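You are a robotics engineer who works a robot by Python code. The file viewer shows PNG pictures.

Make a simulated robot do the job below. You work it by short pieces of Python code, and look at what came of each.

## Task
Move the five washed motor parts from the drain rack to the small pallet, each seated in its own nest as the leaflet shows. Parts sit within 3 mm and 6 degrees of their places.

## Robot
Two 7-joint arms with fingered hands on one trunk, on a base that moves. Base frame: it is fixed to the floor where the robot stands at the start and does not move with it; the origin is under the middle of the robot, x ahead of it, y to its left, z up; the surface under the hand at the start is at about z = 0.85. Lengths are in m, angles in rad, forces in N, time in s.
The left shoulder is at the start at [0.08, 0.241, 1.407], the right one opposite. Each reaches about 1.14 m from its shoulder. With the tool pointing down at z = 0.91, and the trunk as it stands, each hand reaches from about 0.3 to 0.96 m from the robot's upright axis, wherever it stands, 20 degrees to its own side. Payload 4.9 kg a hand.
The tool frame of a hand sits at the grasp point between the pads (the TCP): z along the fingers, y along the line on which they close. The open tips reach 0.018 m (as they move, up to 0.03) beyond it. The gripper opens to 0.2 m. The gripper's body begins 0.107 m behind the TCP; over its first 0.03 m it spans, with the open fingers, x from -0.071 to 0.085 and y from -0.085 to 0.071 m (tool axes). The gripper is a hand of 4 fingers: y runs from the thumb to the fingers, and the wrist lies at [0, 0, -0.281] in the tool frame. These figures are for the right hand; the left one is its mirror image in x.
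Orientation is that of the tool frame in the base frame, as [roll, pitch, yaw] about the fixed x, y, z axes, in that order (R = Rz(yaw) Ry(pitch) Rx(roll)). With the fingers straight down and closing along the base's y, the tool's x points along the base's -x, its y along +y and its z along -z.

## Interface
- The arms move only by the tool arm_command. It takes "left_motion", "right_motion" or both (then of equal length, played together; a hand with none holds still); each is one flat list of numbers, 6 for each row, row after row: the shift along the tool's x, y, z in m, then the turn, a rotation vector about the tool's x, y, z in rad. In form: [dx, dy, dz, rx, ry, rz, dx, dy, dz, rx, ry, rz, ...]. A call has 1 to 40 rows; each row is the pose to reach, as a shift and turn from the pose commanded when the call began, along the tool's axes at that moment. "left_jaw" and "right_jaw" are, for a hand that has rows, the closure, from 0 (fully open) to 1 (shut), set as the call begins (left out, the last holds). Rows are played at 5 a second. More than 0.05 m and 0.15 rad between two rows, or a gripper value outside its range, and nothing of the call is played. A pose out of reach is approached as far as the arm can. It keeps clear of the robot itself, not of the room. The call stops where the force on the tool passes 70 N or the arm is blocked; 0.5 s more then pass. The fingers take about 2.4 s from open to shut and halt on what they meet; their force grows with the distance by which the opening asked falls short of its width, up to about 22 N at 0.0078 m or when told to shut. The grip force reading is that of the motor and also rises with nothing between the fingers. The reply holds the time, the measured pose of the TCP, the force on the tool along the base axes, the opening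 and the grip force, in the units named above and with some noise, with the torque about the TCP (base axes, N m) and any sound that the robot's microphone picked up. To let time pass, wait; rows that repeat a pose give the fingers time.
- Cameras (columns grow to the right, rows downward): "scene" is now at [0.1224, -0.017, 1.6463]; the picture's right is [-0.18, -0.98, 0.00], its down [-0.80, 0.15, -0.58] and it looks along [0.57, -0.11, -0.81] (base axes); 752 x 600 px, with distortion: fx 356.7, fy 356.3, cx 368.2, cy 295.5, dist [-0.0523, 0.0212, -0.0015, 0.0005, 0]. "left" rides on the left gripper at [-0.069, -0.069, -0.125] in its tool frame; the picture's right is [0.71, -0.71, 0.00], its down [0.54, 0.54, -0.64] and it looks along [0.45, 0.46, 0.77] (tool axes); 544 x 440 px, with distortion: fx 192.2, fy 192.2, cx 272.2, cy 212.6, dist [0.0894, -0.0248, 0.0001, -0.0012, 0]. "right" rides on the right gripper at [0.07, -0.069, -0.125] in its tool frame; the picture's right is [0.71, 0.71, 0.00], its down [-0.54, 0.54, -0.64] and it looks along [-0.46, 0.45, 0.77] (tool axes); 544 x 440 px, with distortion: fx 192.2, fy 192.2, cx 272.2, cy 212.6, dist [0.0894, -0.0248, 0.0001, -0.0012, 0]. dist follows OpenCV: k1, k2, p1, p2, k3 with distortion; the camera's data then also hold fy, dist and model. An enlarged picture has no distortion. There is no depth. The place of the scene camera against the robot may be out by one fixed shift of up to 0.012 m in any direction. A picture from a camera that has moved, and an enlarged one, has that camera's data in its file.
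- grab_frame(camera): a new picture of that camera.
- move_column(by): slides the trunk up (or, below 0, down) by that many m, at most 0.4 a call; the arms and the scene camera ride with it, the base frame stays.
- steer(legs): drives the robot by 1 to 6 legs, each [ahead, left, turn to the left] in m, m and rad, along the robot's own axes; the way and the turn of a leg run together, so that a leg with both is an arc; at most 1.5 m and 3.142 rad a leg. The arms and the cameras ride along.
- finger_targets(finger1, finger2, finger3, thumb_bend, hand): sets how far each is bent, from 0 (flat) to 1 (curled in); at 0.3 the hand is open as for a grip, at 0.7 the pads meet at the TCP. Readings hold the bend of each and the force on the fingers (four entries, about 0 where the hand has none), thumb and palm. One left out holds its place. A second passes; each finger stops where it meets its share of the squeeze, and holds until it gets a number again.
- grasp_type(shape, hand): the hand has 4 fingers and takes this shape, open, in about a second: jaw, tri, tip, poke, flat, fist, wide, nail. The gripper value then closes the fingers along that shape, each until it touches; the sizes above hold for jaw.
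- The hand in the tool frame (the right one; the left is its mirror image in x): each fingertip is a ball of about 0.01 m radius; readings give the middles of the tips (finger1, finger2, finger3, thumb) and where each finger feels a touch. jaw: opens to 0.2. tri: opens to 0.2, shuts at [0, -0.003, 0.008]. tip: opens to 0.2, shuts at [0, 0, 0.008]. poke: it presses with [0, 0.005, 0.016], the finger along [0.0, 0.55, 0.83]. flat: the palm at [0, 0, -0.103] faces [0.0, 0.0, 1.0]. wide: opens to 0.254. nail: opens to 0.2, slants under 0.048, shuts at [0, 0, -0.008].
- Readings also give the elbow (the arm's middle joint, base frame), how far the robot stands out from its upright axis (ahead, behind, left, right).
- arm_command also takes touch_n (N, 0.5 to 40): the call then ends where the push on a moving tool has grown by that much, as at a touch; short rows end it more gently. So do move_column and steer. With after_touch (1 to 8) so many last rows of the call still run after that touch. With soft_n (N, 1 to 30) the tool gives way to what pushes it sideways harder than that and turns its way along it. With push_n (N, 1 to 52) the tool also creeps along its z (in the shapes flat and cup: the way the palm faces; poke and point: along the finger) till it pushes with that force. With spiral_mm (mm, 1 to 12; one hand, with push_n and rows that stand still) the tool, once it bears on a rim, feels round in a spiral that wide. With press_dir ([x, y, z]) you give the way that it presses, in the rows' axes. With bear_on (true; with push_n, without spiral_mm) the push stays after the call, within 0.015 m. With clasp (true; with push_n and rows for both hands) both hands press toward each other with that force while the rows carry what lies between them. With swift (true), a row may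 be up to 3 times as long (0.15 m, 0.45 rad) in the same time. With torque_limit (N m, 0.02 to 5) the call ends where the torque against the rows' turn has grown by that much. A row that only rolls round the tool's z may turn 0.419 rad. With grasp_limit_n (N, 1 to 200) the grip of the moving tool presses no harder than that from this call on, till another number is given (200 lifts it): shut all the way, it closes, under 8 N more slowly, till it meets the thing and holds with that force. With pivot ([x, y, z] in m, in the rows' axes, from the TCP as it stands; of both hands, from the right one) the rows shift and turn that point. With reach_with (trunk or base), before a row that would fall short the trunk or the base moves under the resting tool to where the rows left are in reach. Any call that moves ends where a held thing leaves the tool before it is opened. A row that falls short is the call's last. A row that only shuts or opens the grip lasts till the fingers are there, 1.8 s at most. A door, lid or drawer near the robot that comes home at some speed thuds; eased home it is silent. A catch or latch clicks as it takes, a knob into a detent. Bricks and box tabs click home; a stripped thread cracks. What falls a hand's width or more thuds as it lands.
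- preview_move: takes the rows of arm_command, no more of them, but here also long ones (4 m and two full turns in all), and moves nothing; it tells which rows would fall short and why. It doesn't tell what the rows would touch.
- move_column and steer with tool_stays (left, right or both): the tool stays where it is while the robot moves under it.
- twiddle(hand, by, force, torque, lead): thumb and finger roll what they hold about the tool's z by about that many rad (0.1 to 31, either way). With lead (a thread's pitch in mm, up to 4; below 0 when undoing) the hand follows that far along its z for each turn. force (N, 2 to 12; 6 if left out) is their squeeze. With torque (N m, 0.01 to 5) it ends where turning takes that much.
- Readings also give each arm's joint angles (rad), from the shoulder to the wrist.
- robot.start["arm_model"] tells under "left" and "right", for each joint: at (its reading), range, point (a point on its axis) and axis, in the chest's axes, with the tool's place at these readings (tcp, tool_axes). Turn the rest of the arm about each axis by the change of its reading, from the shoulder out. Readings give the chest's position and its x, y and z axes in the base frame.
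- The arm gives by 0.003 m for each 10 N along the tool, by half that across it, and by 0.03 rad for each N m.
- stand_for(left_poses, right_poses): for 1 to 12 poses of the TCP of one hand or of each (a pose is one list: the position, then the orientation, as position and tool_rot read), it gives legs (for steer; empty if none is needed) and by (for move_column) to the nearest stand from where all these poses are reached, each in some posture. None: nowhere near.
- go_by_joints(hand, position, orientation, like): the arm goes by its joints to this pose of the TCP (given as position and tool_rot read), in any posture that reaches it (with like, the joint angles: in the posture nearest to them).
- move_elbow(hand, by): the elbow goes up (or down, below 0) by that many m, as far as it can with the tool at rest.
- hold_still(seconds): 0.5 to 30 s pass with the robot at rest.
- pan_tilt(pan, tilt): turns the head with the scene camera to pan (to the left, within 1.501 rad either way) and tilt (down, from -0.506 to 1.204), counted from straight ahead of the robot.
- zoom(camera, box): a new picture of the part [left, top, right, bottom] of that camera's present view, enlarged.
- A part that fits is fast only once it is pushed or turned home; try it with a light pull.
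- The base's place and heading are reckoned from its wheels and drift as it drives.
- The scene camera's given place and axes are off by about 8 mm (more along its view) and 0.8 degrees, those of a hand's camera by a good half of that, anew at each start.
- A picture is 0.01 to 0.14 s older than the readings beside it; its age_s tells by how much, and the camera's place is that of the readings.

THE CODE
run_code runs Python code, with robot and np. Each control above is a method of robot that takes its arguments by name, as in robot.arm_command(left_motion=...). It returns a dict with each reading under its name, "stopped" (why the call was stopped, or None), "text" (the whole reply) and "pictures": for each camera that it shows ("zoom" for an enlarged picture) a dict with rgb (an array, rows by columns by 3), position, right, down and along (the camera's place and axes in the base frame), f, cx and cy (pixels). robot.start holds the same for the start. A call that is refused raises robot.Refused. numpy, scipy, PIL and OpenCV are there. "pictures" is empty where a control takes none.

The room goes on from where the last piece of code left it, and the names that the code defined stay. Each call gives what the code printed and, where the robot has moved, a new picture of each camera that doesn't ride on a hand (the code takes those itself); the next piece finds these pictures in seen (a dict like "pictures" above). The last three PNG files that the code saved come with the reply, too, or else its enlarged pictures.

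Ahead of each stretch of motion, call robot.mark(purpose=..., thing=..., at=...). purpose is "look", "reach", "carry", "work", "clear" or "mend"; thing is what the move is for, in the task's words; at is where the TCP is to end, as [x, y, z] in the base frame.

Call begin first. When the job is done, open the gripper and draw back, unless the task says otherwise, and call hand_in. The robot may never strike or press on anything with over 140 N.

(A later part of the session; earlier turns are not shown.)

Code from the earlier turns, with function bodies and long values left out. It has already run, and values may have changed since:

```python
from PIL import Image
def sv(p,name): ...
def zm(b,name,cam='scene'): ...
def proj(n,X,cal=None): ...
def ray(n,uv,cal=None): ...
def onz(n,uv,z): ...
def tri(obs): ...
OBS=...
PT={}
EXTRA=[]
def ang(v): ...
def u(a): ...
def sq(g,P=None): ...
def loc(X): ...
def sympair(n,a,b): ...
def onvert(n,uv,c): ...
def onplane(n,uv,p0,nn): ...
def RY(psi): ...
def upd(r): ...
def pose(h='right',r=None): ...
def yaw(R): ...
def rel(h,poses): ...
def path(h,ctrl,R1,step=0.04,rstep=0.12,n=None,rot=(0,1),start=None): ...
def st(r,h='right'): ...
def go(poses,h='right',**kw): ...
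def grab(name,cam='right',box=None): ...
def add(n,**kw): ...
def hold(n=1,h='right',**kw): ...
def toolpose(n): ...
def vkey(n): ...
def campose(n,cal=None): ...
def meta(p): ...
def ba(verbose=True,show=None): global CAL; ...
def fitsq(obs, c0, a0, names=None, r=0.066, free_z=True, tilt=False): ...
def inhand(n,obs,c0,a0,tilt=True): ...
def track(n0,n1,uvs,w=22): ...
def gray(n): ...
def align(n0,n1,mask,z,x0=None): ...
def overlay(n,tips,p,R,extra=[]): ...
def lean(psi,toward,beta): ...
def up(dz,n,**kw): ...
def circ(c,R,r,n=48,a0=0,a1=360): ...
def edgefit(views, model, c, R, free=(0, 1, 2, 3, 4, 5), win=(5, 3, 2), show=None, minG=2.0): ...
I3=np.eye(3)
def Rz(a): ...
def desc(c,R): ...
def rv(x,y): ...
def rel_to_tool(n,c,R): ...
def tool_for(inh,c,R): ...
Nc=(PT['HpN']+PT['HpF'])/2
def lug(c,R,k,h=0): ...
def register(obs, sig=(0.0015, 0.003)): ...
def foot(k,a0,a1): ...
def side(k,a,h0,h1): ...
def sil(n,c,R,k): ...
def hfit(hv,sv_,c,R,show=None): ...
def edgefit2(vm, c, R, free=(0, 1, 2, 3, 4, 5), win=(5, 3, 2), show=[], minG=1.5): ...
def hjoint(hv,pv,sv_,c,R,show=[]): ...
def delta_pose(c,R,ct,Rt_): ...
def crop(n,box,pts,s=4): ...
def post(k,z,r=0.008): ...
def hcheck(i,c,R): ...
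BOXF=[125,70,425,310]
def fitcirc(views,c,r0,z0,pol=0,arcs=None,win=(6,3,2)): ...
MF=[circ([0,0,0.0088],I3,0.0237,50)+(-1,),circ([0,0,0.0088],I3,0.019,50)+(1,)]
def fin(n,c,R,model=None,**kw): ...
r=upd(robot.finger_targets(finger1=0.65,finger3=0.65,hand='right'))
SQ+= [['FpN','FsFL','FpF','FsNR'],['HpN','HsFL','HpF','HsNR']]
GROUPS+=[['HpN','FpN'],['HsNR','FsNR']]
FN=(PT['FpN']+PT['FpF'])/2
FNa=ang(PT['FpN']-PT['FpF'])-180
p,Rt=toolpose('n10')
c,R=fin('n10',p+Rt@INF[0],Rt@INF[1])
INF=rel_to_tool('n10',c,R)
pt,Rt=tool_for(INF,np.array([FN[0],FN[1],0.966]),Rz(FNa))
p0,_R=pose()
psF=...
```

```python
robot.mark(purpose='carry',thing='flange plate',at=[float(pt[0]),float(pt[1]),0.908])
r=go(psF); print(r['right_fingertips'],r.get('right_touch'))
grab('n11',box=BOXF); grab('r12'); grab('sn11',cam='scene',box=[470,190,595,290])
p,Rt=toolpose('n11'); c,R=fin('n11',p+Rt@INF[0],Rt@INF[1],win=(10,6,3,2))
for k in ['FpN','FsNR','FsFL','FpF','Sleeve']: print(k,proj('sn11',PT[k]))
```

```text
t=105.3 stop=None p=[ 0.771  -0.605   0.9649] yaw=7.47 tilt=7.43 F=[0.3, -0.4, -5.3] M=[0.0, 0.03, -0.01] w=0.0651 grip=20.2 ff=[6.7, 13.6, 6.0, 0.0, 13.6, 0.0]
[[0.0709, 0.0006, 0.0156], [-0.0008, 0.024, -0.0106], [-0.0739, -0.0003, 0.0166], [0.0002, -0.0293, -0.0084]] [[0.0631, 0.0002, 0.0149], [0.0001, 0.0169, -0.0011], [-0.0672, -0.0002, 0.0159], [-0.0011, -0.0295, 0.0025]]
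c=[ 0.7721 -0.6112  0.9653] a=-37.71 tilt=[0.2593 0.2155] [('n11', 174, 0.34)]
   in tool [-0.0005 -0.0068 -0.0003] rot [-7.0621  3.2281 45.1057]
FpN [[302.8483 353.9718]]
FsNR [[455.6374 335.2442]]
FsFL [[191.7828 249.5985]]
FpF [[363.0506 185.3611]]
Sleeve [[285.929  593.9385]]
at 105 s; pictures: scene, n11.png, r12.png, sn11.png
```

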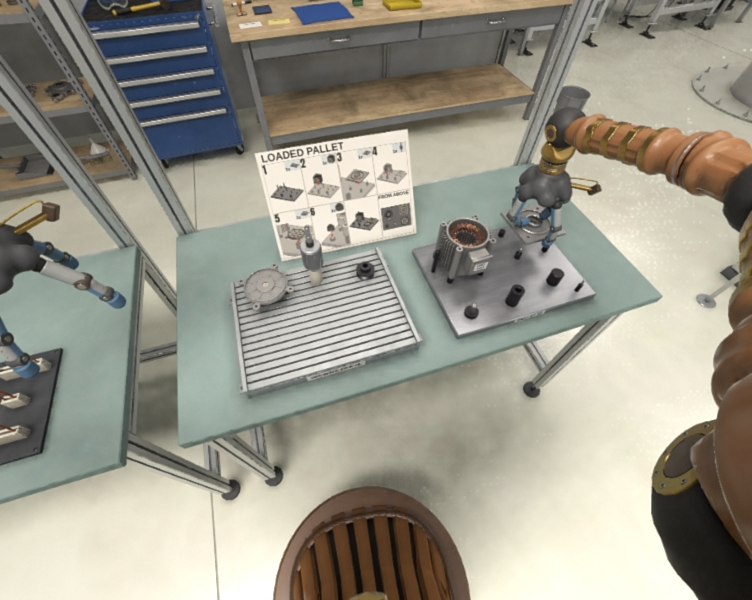

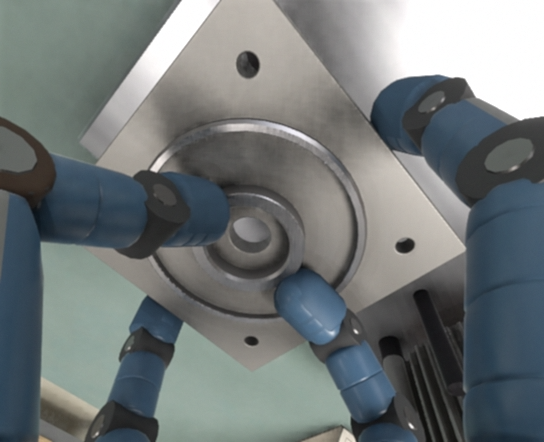

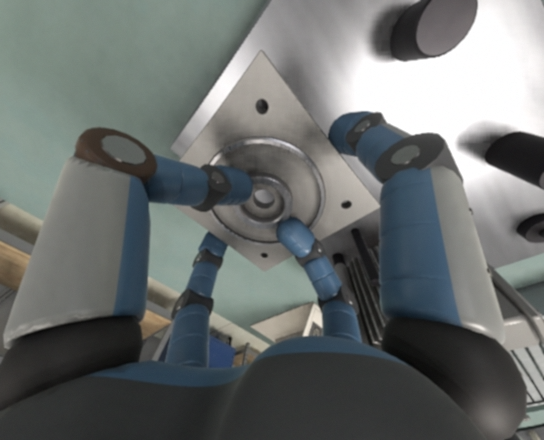

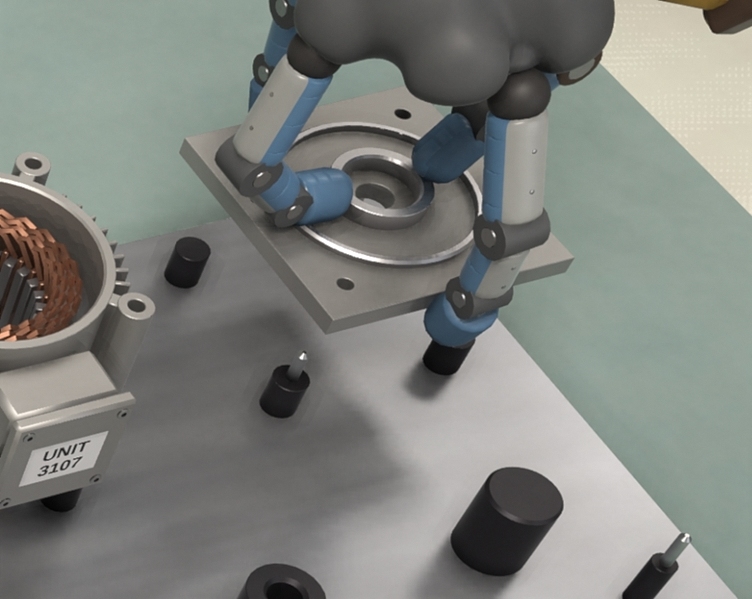

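```python
grab('r12_s',box=[375,0,500,85]); grab('r12_h',box=[320,215,400,345])
register({'sn11':{'FpN':(302.5,354),'FsFL':(191.5,248.5)}},sig=(0.0005,0.001))
MFs=MF[2:]
def fjoint(hv,sv_,c,R,show=[]):
    c,R=edgefit2({hv:(MF,0.7),sv_:(MF+[MFs[0],MFs[4]]*3,1)},c,R,win=(7,4,2,2),show=show)
    print('hole-pin mm',(lug(c,R,2,0.0085)-PT['FpN'])*1000,(lug(c,R,0,0.0085)-PT['FpF'])*1000); return c,R
print('hand only',(lug(c,R,2,0.0085)-PT['FpN'])*1000,(lug(c,R,0,0.0085)-PT['FpF'])*1000)
c,R=fjoint('n11','sn11',c,R,show=['sn11'])
```

```text
reg sn11 [ 0.0304  0.0213  0.0104 -0.2199  0.1112  0.0039] [ 0.1 -0.6 -0.   0.7]
hand only [-3.4926 -0.4207 40.6026] [-2.9495  0.1578 39.7994]
c=[ 0.7722 -0.6114  0.9661] a=-37.71 tilt=[0.0255 0.4537] [('n11', 163, 0.54), ('sn11', 281, 0.27)]
hole-pin mm [-3.3978 -0.6296 41.4261] [-2.8498 -0.0438 40.5183]
at 105 s; pictures: r12_s.png, r12_h.png, fit_sn11.png
```

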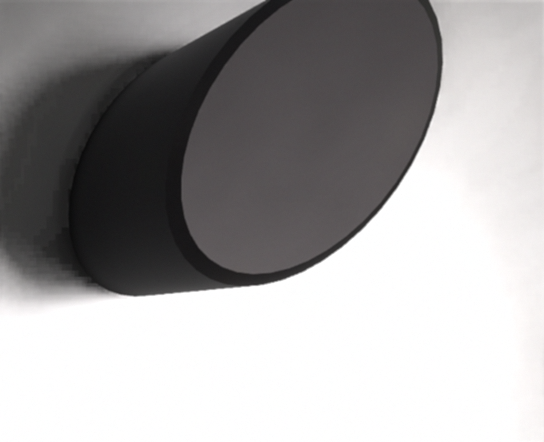

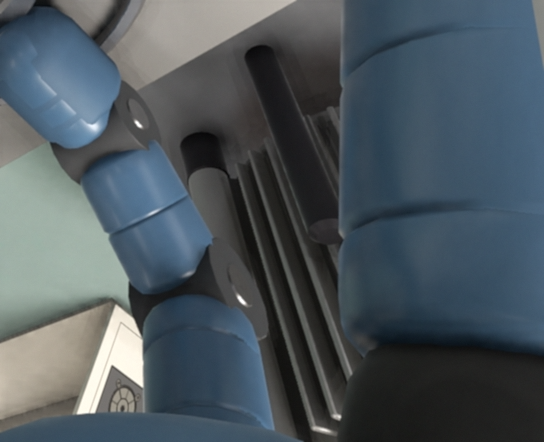

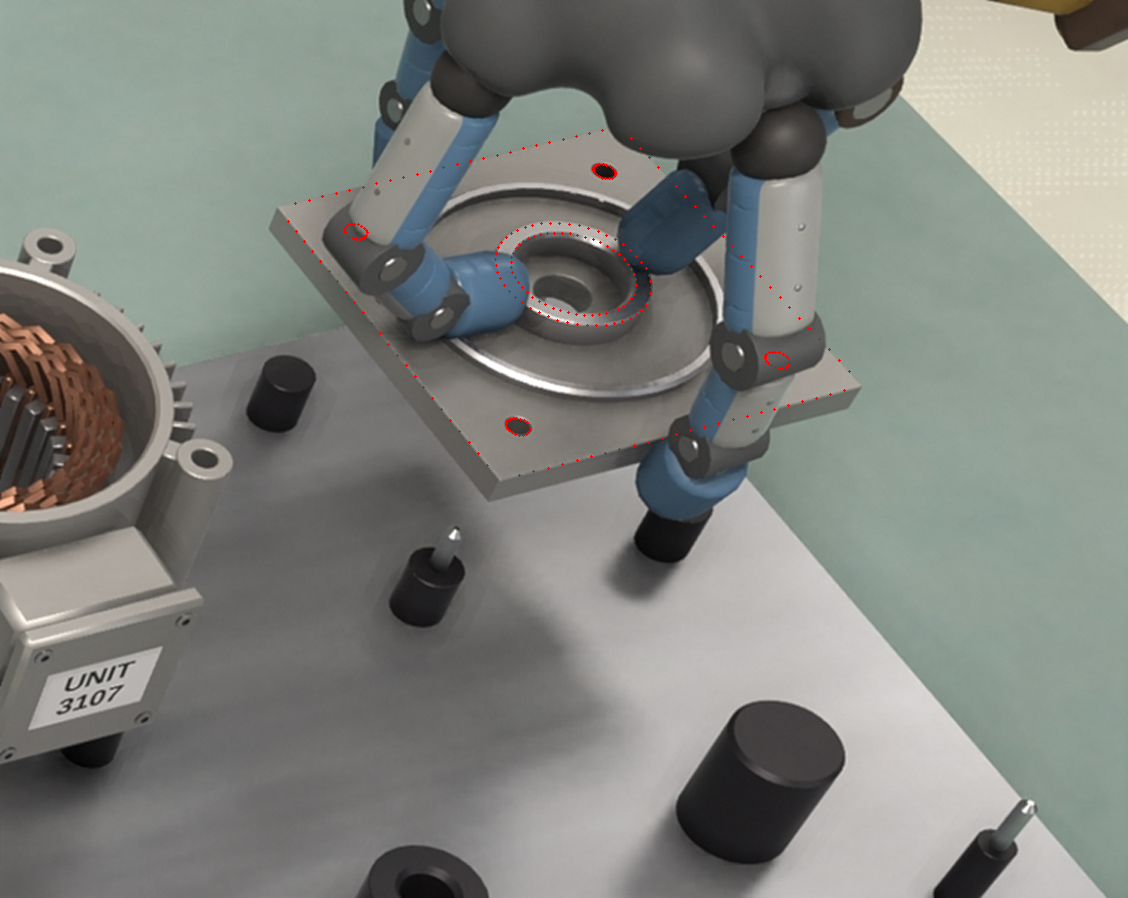

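```python
print('RodR',proj('r12_h',PT['RodR']),'seen (325,231)')
MP=[circ([0,0,0],I3,0.0168,60)+(0,)]
X,e=tri({'sn11':(524,494),'r12_s':(322,140)}); print(X,e)
ct=np.array([FN[0],FN[1],FN[2]+0.0085+0.003]); pt,Rt=delta_pose(c,R,ct,Rz(FNa))
r=go(path('right',[pt],Rt,step=0.012,rot=(0,0.7))); print(pt)
def fcheck(i,c,R):
    grab(f'n{i}',box=BOXF); grab(f'sn{i}',cam='scene',box=[480,195,590,283]); grab(f'nh{i}',box=[320,215,400,345])
    for k in ['FpN','FsFL']: print(k,proj(f'sn{i}',PT[k]))
    print('RodR',proj(f'nh{i}',PT['RodR']))
    p,Rt=toolpose(f'n{i}'); c,R=fin(f'n{i}',p+Rt@INF[0],Rt@INF[1],win=(10,6,3,2))
    c,R=fjoint(f'n{i}',f'sn{i}',c,R)
    im=crop(f'sn{i}',(0,0,752,599),[(post('FpN',0.880,0.0087),(0,255,0)),(post('FsNR',0.880,0.0087),(0,255,0)),(post('FsFL',0.880,0.0087),(0,255,0)),(PT['FpN'],(0,255,0)),(PT['FpF'],(0,255,0)),(lug(c,R,2,0.0085),(255,0,0)),(lug(c,R,0,0.0085),(255,0,0))],2)
    Image.fromarray(im[200:1000,200:1300]).save('a.png'); return c,R
c,R=fcheck(12,ct,Rz(FNa))
```

```text
RodR [[325.9595 234.665 ]] seen (325,231)
[ 0.6196 -0.6274  0.9217] 0.0002220944446658685
t=107.6 stop=None p=[ 0.7759 -0.6042  0.9279] yaw=6.98 tilt=7.44 F=[-0.4, -0.2, -4.4] M=[0.04, 0.01, 0.01] w=0.0653 grip=20.4 ff=[6.8, 13.8, 6.1, 0.0, 13.9, 0.0]
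[ 0.7741 -0.6047  0.9269]
FpN [[275.9785 370.9364]]
FsFL [[150.0912 252.373 ]]
RodR [[393.4653 345.9492]]
c=[ 0.7772 -0.6095  0.9294] a=-38.11 tilt=[ 0.3687 -0.2019] [('n12', 168, 0.28)]
   in tool [-0.0006 -0.0069 -0.0002] rot [-7.2452  3.2719 45.087 ]
c=[ 0.7767 -0.6098  0.9297] a=-38.19 tilt=[ 0.2164 -0.1869] [('n12', 161, 0.49), ('sn12', 286, 0.48)]
hole-pin mm [1.5289 1.4697 4.5778] [1.3984 1.181  4.563 ]
at 108 s; pictures: scene, sn12.png, nh12.png, a.png
```

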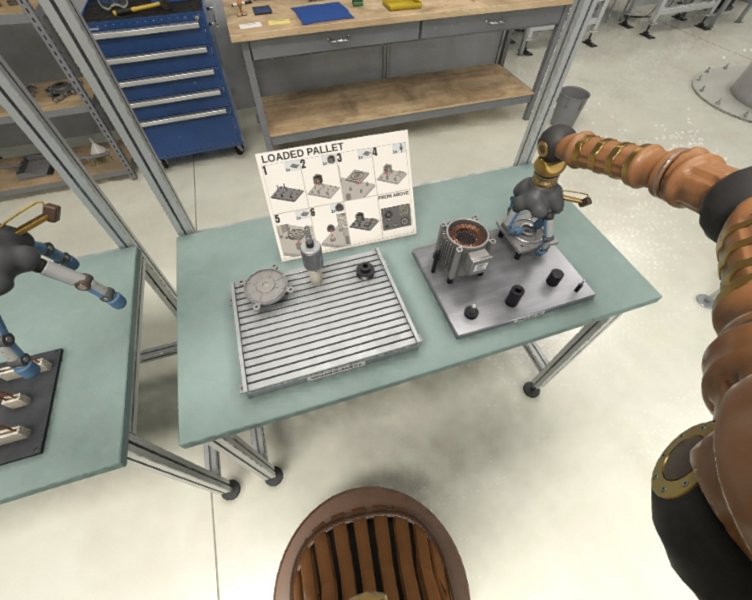

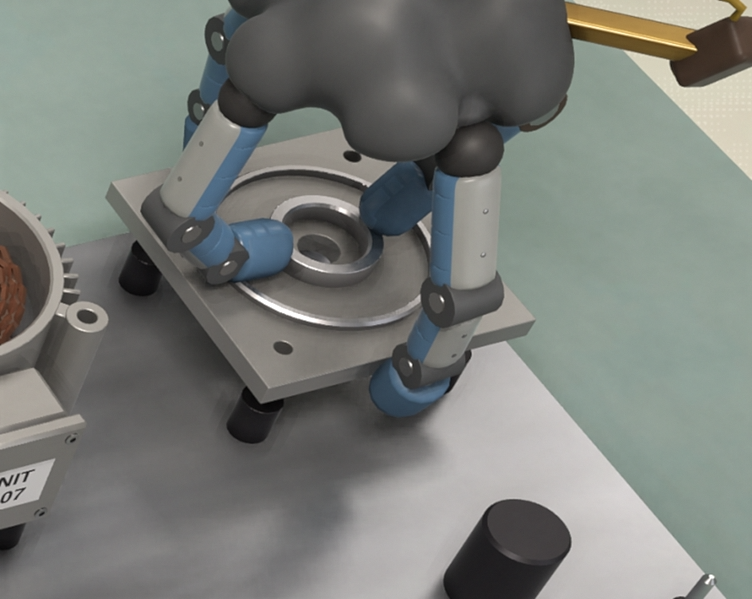

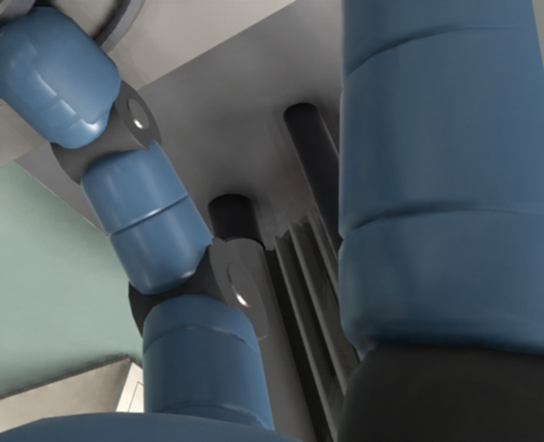

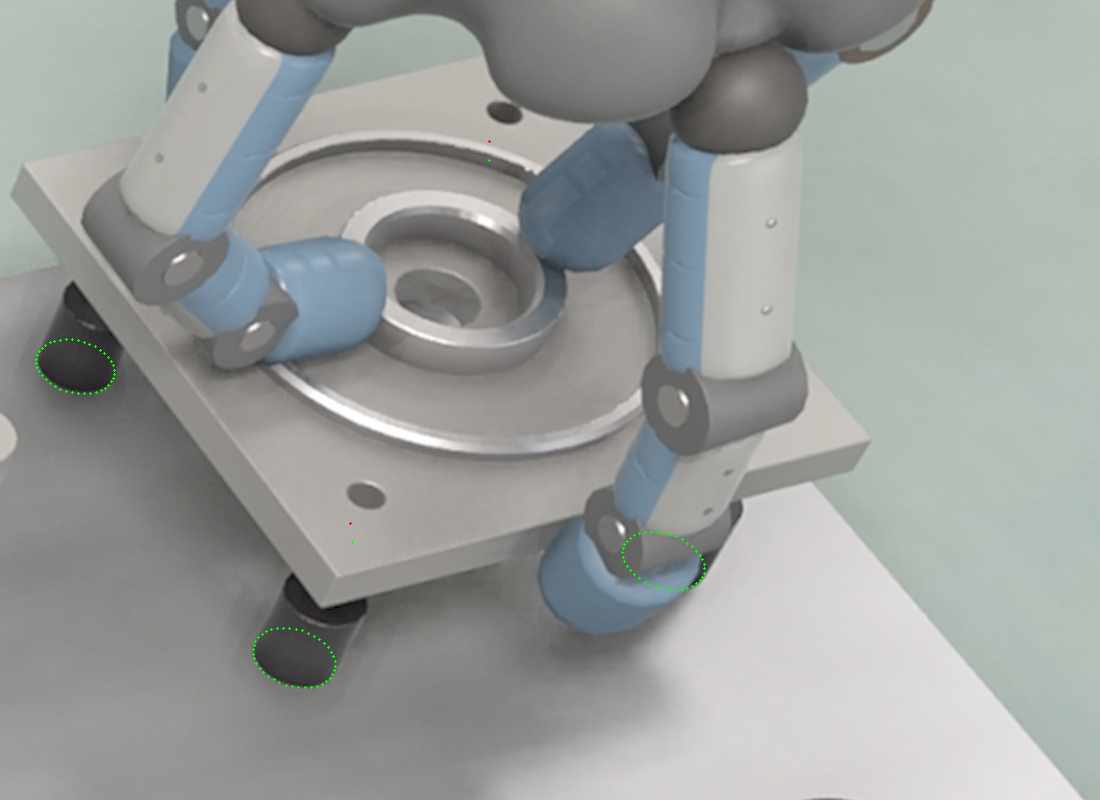

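```python
def nudge(d,dyaw=0,n=2,**kw):
    p,Rr=pose(); return go(path('right',[p+np.array(d)],Rz(dyaw)@Rr,n=n),**kw)
r=nudge([-0.0014,-0.0013,-0.003],0.1)
c,R=fcheck(13,c,R)
```

```text
t=108.2 stop=None p=[ 0.7742 -0.6061  0.9249] yaw=6.98 tilt=7.44 F=[-0.3, -0.7, -4.2] M=[0.06, 0.05, -0.05] w=0.0653 grip=20.2 ff=[6.7, 13.8, 6.0, 0.0, 13.7, 0.1]
FpN [[275.6563 370.8664]]
FsFL [[149.7853 252.3237]]
RodR [[387.2018 357.4736]]
c=[ 0.7745 -0.6099  0.9269] a=-38.22 tilt=[ 0.4896 -0.1974] [('n13', 171, 0.35)]
   in tool [-0.0005 -0.0069 -0.0001] rot [-7.2773  3.2888 45.1043]
c=[ 0.7743 -0.6104  0.928 ] a=-38.18 tilt=[ 0.1409 -0.027 ] [('n13', 164, 0.74), ('sn13', 285, 0.45)]
hole-pin mm [-0.9116  0.7766  2.9738] [-1.0221  0.5134  2.777 ]
at 108 s; pictures: scene, sn13.png, nh13.png, a.png
```

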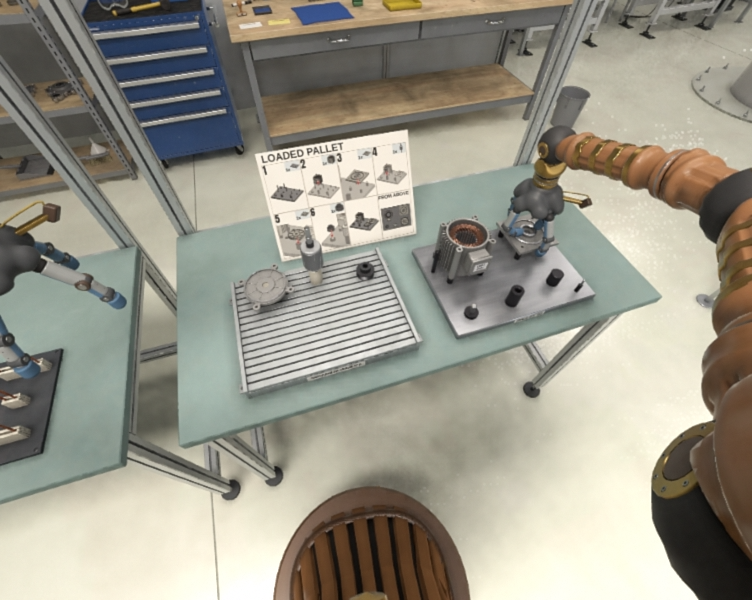

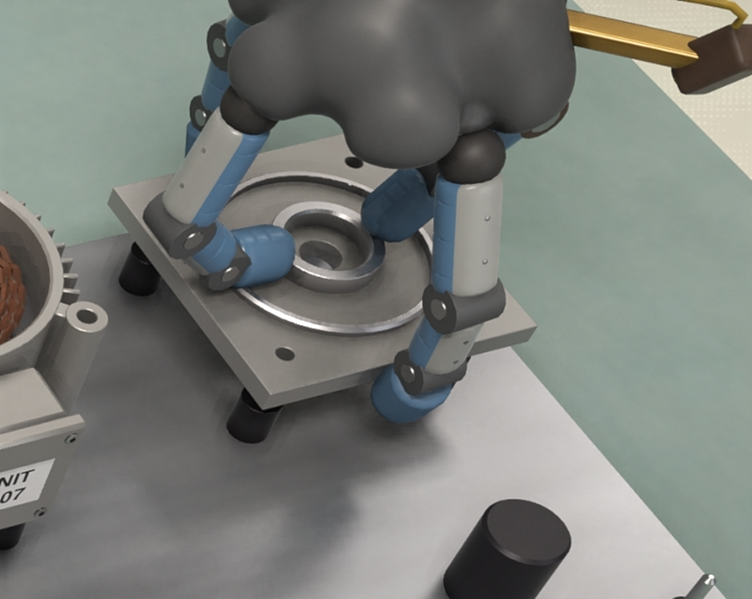

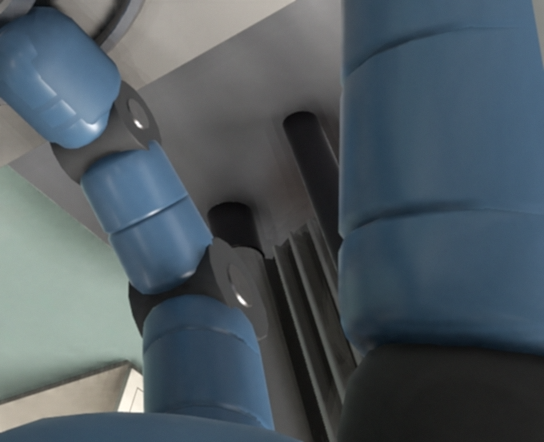

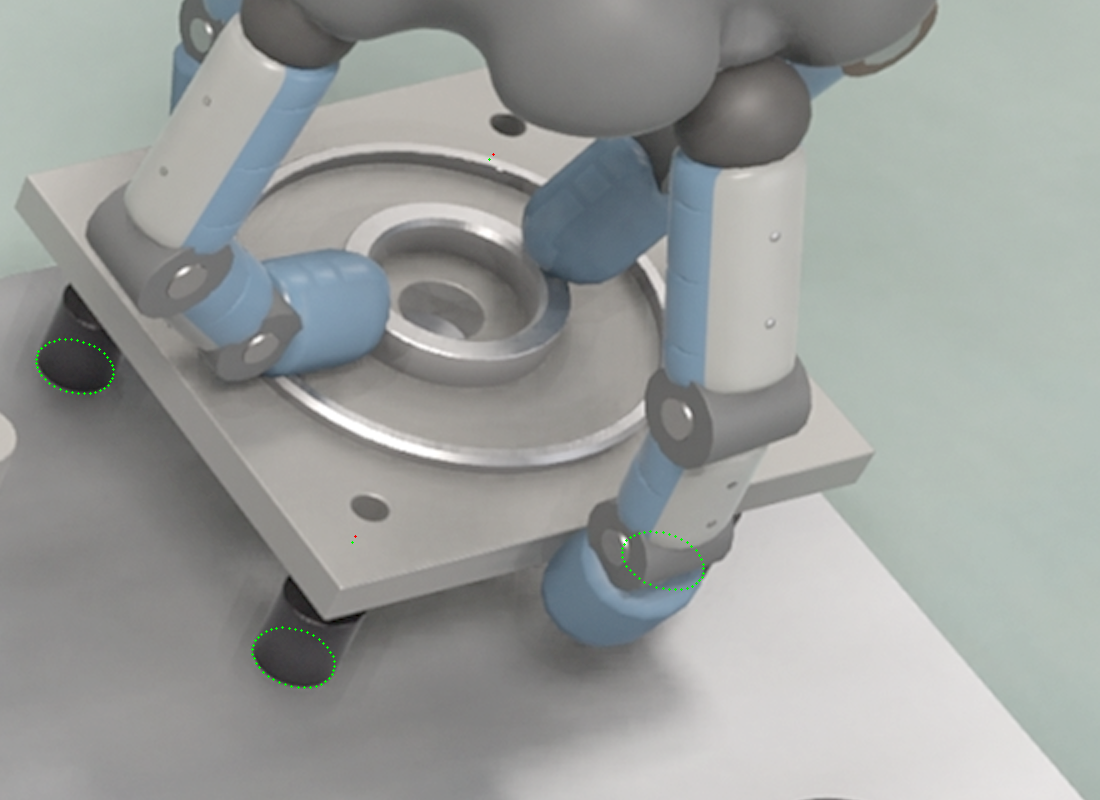

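```python
p,Rr=pose(); z_before=p[2]
ps=[(p+[0.0002,-0.0002,-dz],Rr) for dz in [0.001,0.003,0.005,0.007,0.009,0.012,0.015,0.018,0.020,0.022,0.024]]
r=go(ps,touch_n=5); print('down',z_before-r['right_position'][2],r['right_fingertips'])
c,R=fcheck(14,c,R)
```

```text
t=110.6 stop=stopped in row 9 (right hand): the force on the tool changed by as much as was asked; the commanded pose now lies on the row's line, as far along as the tool got p=[ 0.7743 -0.6055  0.9101] yaw=6.99 tilt=7.43 F=[-1.7, 0.7, -5.3] M=[0.05, 0.04, -0.02] w=0.0654 grip=20.2 ff=[7.1, 14.9, 6.0, 0.0, 13.6, 0.0]
down 0.014800000000000035 [[0.0709, 0.0006, 0.0156], [-0.0008, 0.024, -0.0106], [-0.0739, -0.0003, 0.0166], [-0.0003, -0.0312, -0.0085]]
FpN [[275.3396 370.8403]]
FsFL [[149.487  252.3454]]
RodR [[426.111  430.8336]]
c=[ 0.7762 -0.6118  0.9103] a=-38.19 tilt=[ 0.5495 -0.2099] [('n14', 166, 0.3)]
   in tool [-0.0005 -0.007  -0.    ] rot [-7.3015  3.3117 45.0478]
c=[ 0.776  -0.6116  0.9102] a=-38.11 tilt=[ 0.1014 -0.3166] [('n14', 174, 0.59), ('sn14', 261, 0.6)]
hole-pin mm [  0.7221  -0.5086 -15.1233] [  0.7016  -0.6562 -14.7385]
at 111 s; pictures: scene, sn14.png, nh14.png, a.png
```

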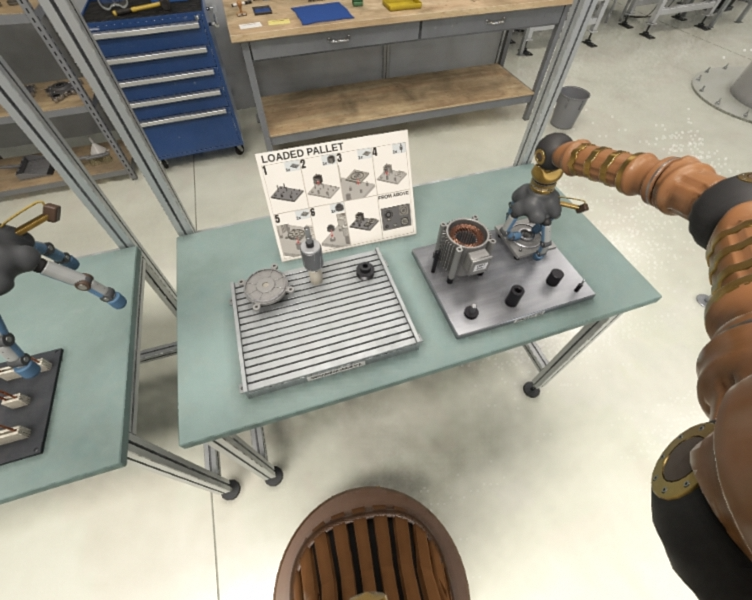

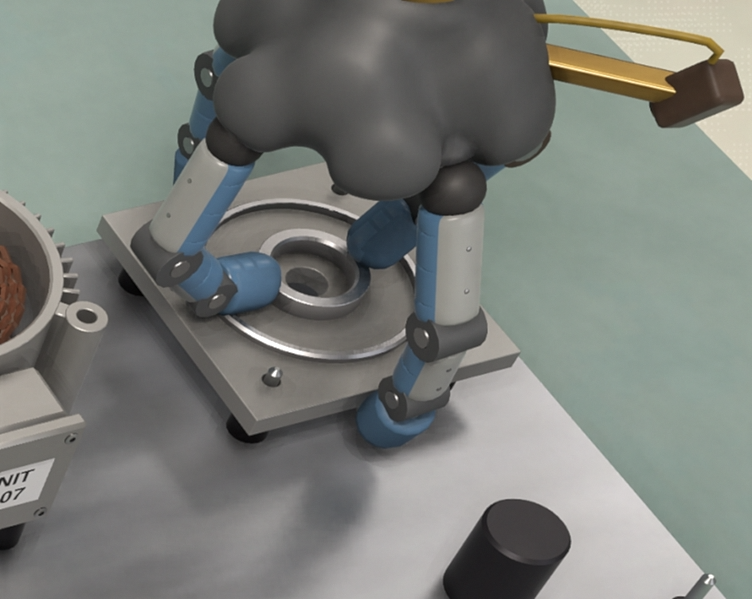

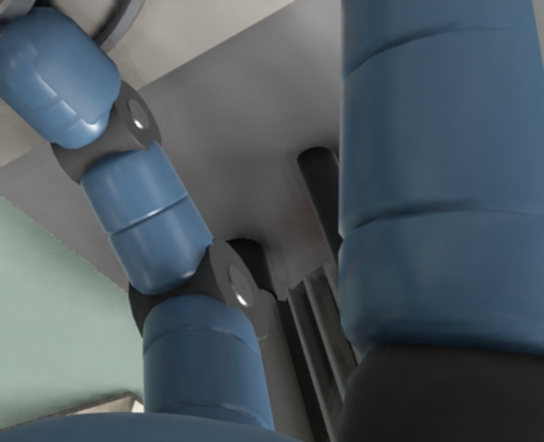

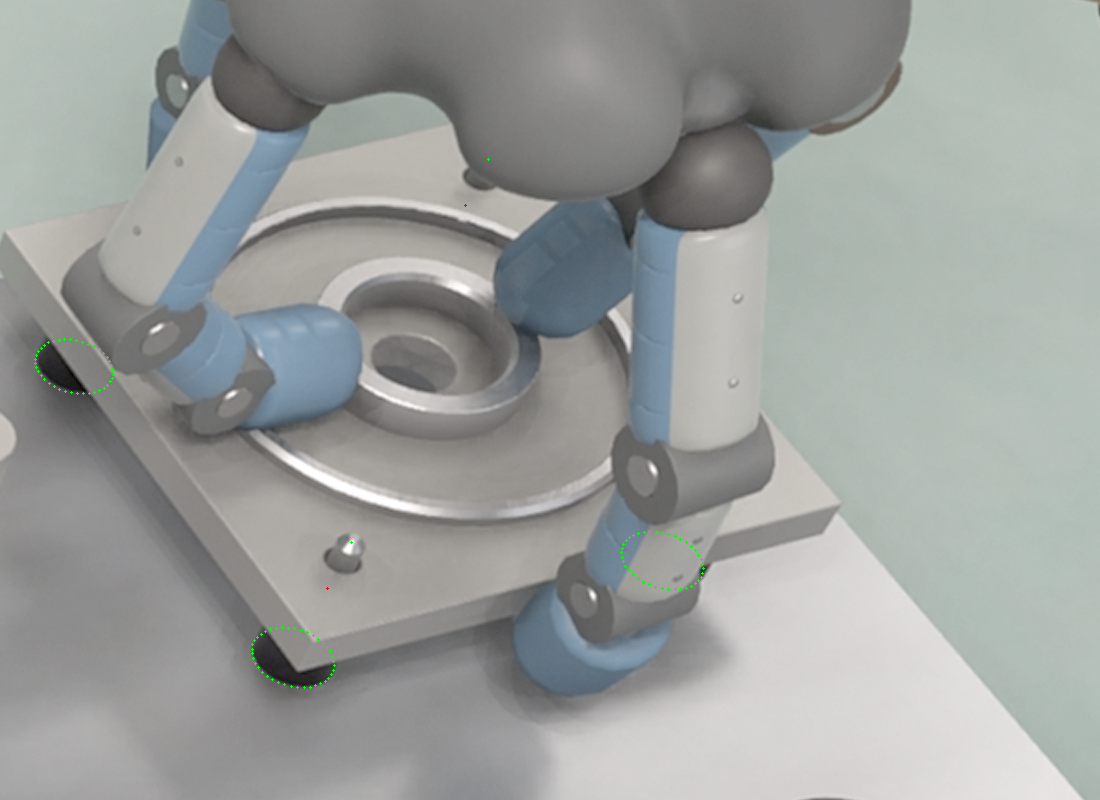

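```python
r=up(-0.002,2)
p,Rr=pose()
robot.mark(purpose='clear',thing='flange plate',at=[float(p[0]),float(p[1]),0.924])
r=go([(p+[0,0,dz],Rr) for dz in [0.0,0.001,0.006,0.012,0.015]],right_jaw=0.735); print(r['right_shape'],r['right_fingertips'],r.get('right_touch'))
grab('n15',box=BOXF); grab('sn15',cam='scene',box=[480,195,590,283])
c,R=fjoint('n15','sn15',c,R)
```

```text
t=111.0 stop=None p=[ 0.7743 -0.6056  0.91  ] yaw=6.98 tilt=7.44 F=[-2.6, 2.3, -1.2] M=[0.0, 0.03, -0.02] w=0.0654 grip=21.9 ff=[7.0, 16.4, 6.0, 0.0, 13.7, 0.0]
t=113.3 stop=None p=[ 0.7735 -0.6044  0.9223] yaw=6.98 tilt=7.44 F=[-0.2, 0.6, -0.4] M=[-0.01, 0.02, -0.02] w=0.0534 grip=0.1 ff=[0.0, 0.0, 0.1, 0.1, 0.1, 0.0]
nail [[0.1434, 0.0, -0.0114], [0.0002, 0.0371, -0.0042], [-0.146, 0.0004, -0.0133], [0.0005, -0.0368, -0.0041]] None
c=[ 0.7761 -0.6117  0.9099] a=-38.15 tilt=[ 0.1422 -0.3676] [('n15', 175, 0.94), ('sn15', 303, 0.71)]
hole-pin mm [  0.8743  -0.502  -15.3721] [  0.8056  -0.7108 -14.9535]
at 113 s; pictures: scene, n15.png, sn15.png
```

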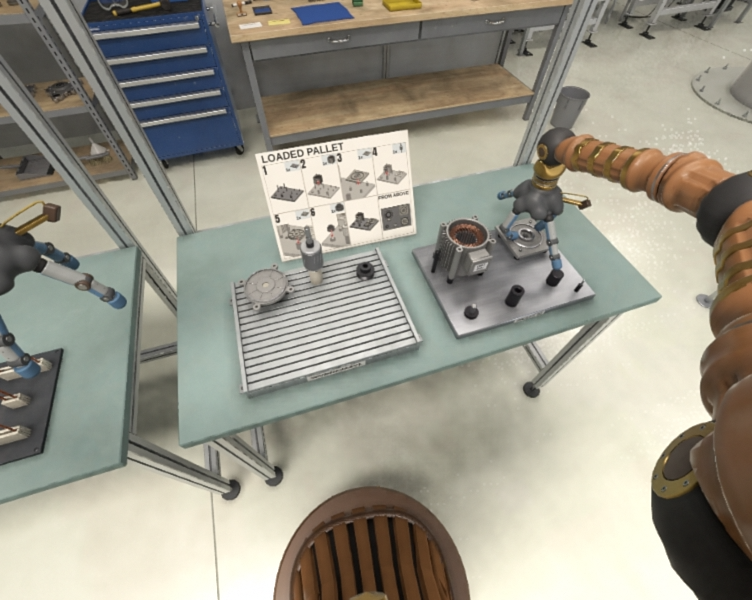

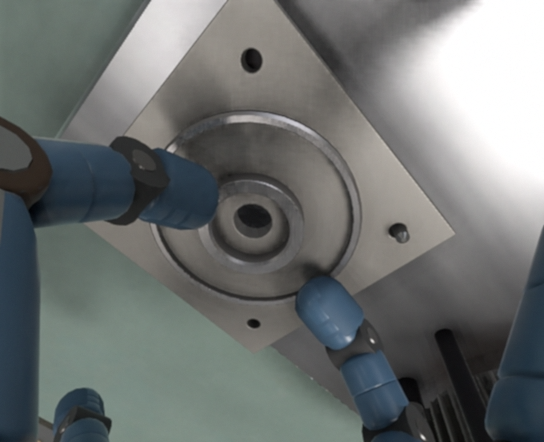

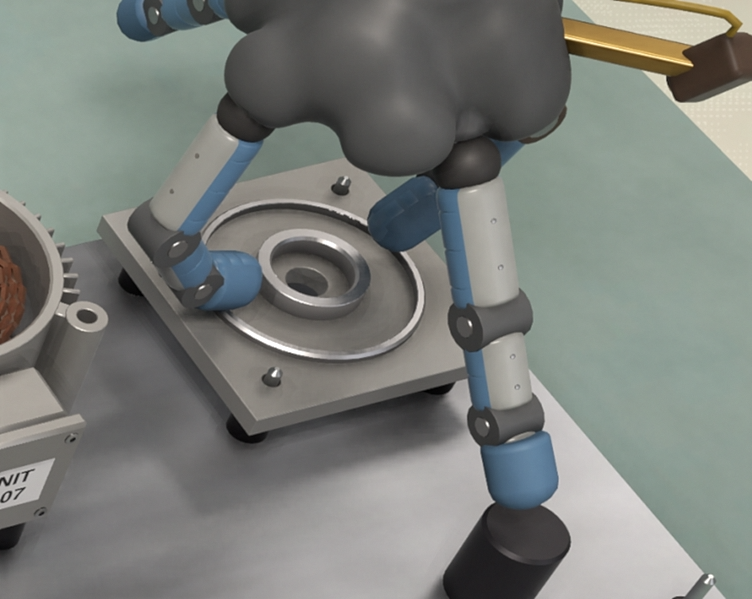

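```python
Rt0=PT['RotTop'].copy(); p0,_R=pose()
hov=np.array([Rt0[0],Rt0[1],1.125])
ps=path('right',[(p0[0]-0.005,p0[1],1.06),(0.72,-0.42,1.125),(0.725,-0.1,1.13),hov],RY(-3),step=0.045,rot=(0.05,0.9))
print(len(ps),robot.preview_move(right_motion=rel('right',ps))['text'])
robot.mark(purpose='reach',thing='rotor',at=[float(hov[0]),float(hov[1]),0.998])
r=go(ps)
r=upd(robot.grasp_type(shape='jaw',hand='right')); st(r)
grab('ro0'); grab('ro0z',box=[200,100,345,260]); grab('ro0p',box=[120,60,260,175]); grab('ro0s',box=[300,140,420,260])
```

```text
21 every row is in reach
right fingertips at the last pose, as now bent (base frame): [[0.593, 0.015, 1.136], [0.738, 0.044, 1.129], [0.882, 0.0, 1.139], [0.734, -0.03, 1.129]]
t=118.7 stop=None p=[0.7368 0.0075 1.1241] yaw=-2.96 tilt=0.16 F=[0.3, 0.0, 0.1] M=[-0.02, -0.04, 0.0] w=0.0534 grip=0.0 ff=[0.1, 0.1, 0.0, 0.0, 0.1, 0.0]
t=119.6 stop=None p=[0.7368 0.0074 1.1241] yaw=-2.96 tilt=0.16 F=[0.5, 0.5, 0.3] M=[-0.02, 0.02, 0.0] w=0.1896 grip=0.1 ff=[0.0, 0.0, 0.0, 0.0, 0.1, 0.0]
at 120 s; pictures: scene, ro0z.png, ro0p.png, ro0s.png
```

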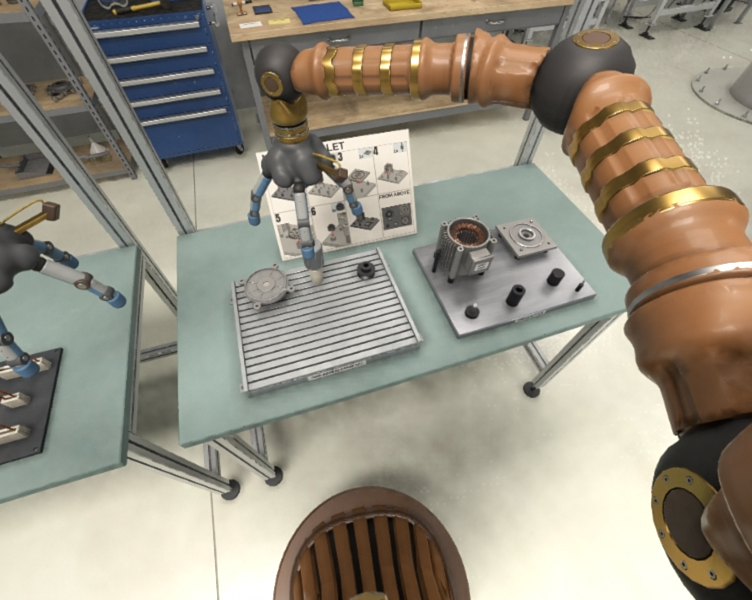

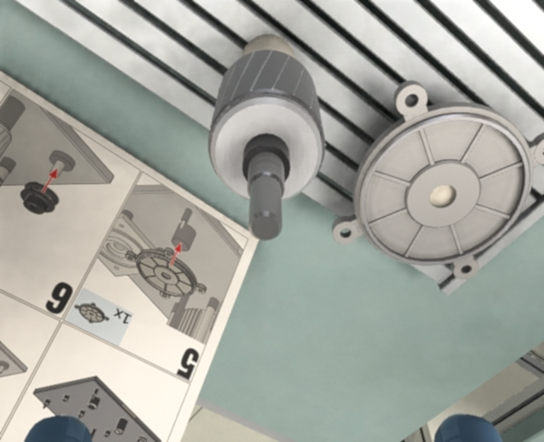

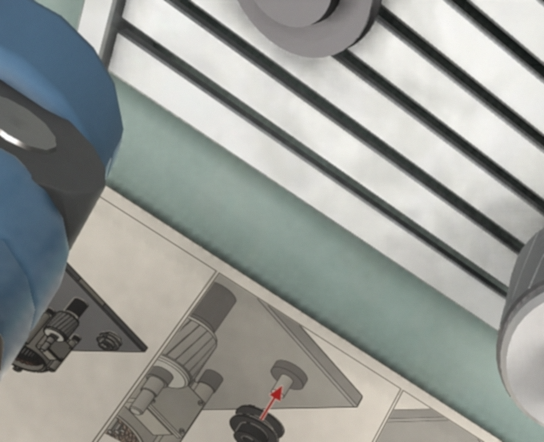

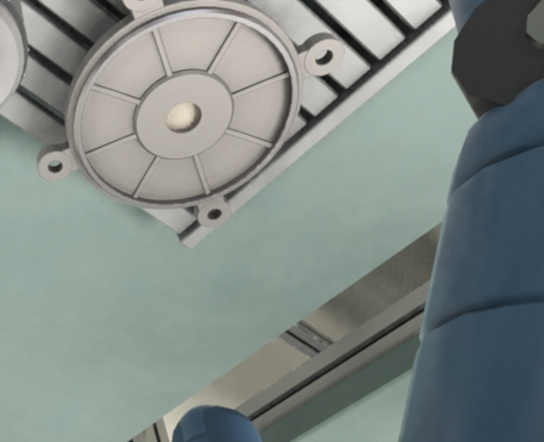

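```python
add('ro0z',RotTop=(265,226),Sright=(411,99),Sfar=(345.5,232.5),Sleft=(466.5,269),Sc=(443,195.5))
add('ro0s',Snear=(324,57),Sfar=(54.5,166),Sleft=(214,214),Sc=(183,117))
for k in ['RotTop','Sright','Sfar','Sleft']: print(k,proj('ro0z',PT[k]),OBS[k]['ro0z'])
X,e=tri({'rotor':(299,50),'r8_s':(85.5,424),'ro0z':(265,226)}); print(X,e)
cz=np.r_[X[:2],0]
for nm,r0,z0 in [('cap top',0.025,1.0315),('collar',0.0105,1.044)]: print(nm,fitcirc(['rotor','r8_s','ro0z'],cz,r0,z0,0))
print('body bottom',fitcirc(['rotor','r8_s','ro0z'],cz,0.027,0.968,0,arcs=(-70,70)))
grab('s16',cam='scene',box=[342,248,392,288]); grab('s17',cam='scene',box=[490,255,595,339]); grab('ro0q',box=[150,20,230,85])
```

```text
RotTop [[266.9757 224.2082]] (265, 226)
Sright [[412.0968  99.2063]] (411, 99)
Sfar [[346.0955 232.1959]] (345.5, 232.5)
Sleft [[466.8645 268.2698]] (466.5, 269)
[0.7361 0.0089 1.0914] 0.00035609737644745035
cap top (array([0.0239, 1.0313]), np.float64(0.7421049738390615))
collar (array([0.0097, 1.0463]), np.float64(0.9231230670051123))
body bottom (array([0.0241, 0.9636]), np.float64(0.6945637507602864))
at 120 s; pictures: s16.png, s17.png, ro0q.png
```

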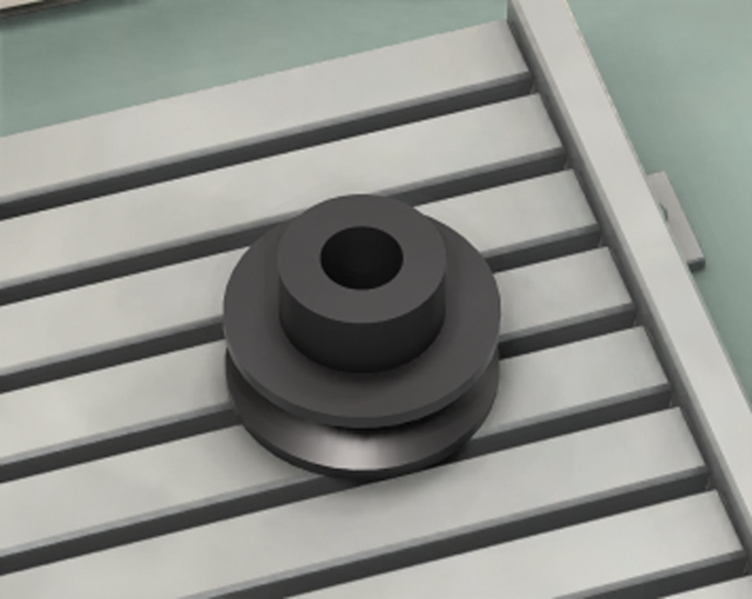

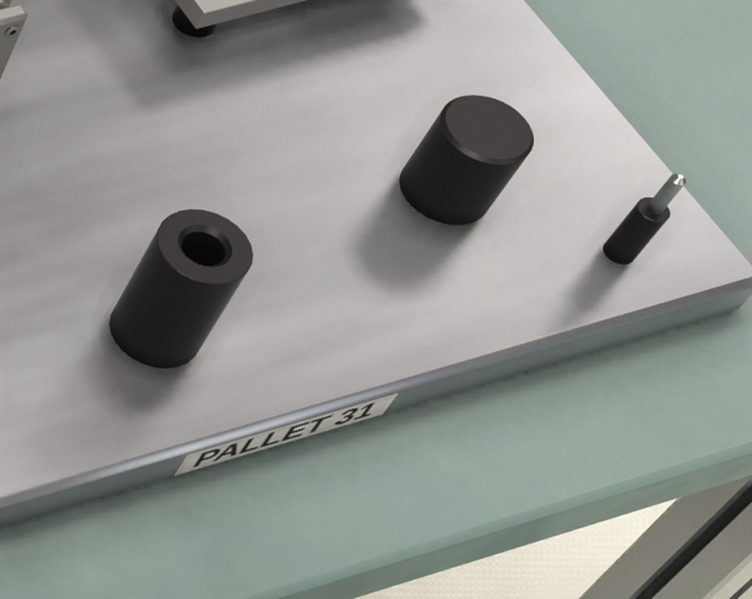

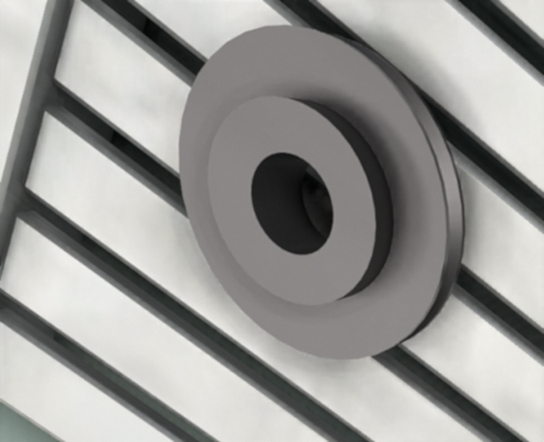

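```python
g=np.array([0.7358,0.0088,0.997])
r=go(path('right',[g],RY(-3),step=0.028),right_jaw=0.6)
if not r['stopped'] and max(r['right_finger forces'])<1:
    r=hold(1,right_jaw=1.0)
    if min(np.array(r['right_finger forces'])[[0,1,2,4]])<12: r=hold(2)
    print(r['right_fingertips'],r.get('right_touch'))
grab('ro1'); grab('sro1',cam='scene',box=[255,195,365,300])
```

```text
t=121.4 stop=None p=[0.7335 0.0084 0.9987] yaw=-2.90 tilt=0.19 F=[0.1, 0.3, 0.6] M=[0.0, 0.02, 0.02] w=0.103 grip=0.2 ff=[0.0, 0.0, 0.0, 0.0, 0.0, 0.1]
t=124.1 stop=None p=[0.7344 0.0083 0.9987] yaw=-3.01 tilt=0.23 F=[-0.2, 2.4, -2.2] M=[0.08, -0.05, -0.01] w=0.0478 grip=22.1 ff=[19.3, 20.5, 20.0, 0.0, 17.7, 0.1]
[[0.0284, -0.001, 0.0072], [-0.0006, 0.0316, 0.008], [-0.035, -0.0006, 0.0072], [-0.001, -0.0311, 0.0066]] [[0.0222, 0.0, 0.007], [-0.0001, 0.0264, 0.0077], [-0.0284, 0.0, 0.0066], [0.0004, -0.0248, 0.0063]]
at 124 s; pictures: scene, ro1.png, sro1.png
```

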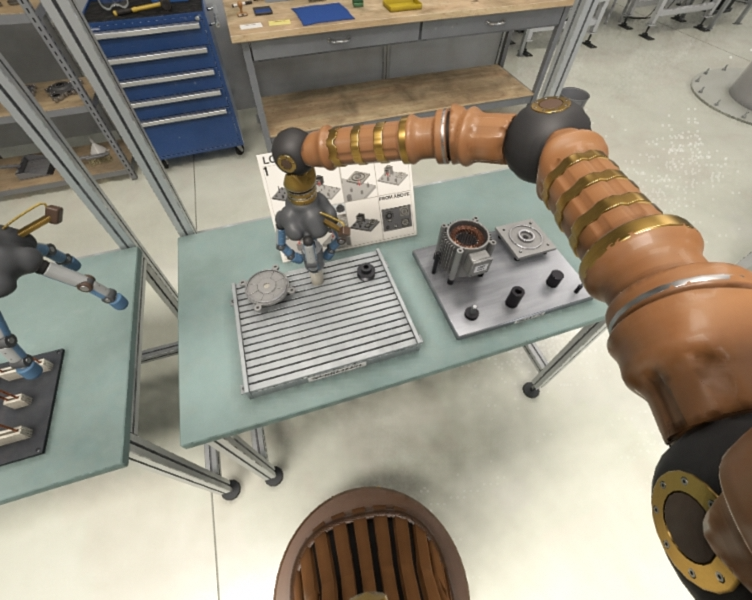

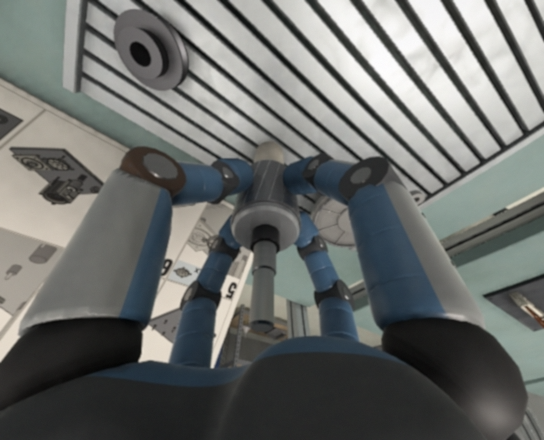

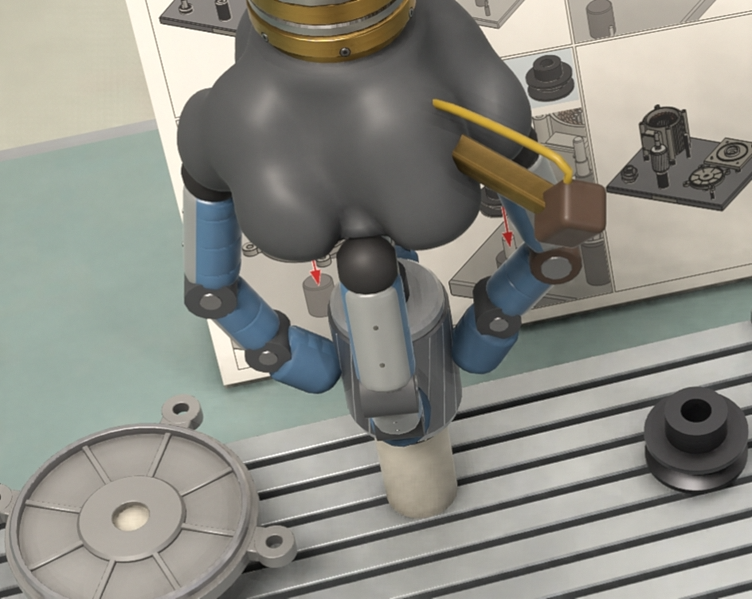

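```python
grab('ro1z',box=[205,130,325,345])
robot.mark(purpose='carry',thing='rotor',at=[0.579,-0.4885,0.975])
p,Rr=pose()
r=go(path('right',[p+[0,0,0.082]],Rr,step=0.012)); print(r['right_fingertips'])
grab('ro2z',box=[205,130,325,345]); grab('sro2',cam='scene',box=[255,185,365,290])
```

```text
t=126.8 stop=None p=[0.7353 0.0093 1.0819] yaw=-2.84 tilt=0.18 F=[-0.2, 0.2, -12.1] M=[-0.02, 0.05, 0.01] w=0.0475 grip=22.0 ff=[18.9, 20.0, 19.9, 0.0, 17.1, 0.0]
[[0.0284, -0.001, 0.0072], [-0.0006, 0.0316, 0.008], [-0.0346, 0.0005, 0.008], [-0.001, -0.0311, 0.0066]]
at 127 s; pictures: scene, ro1z.png, ro2z.png, sro2.png
```

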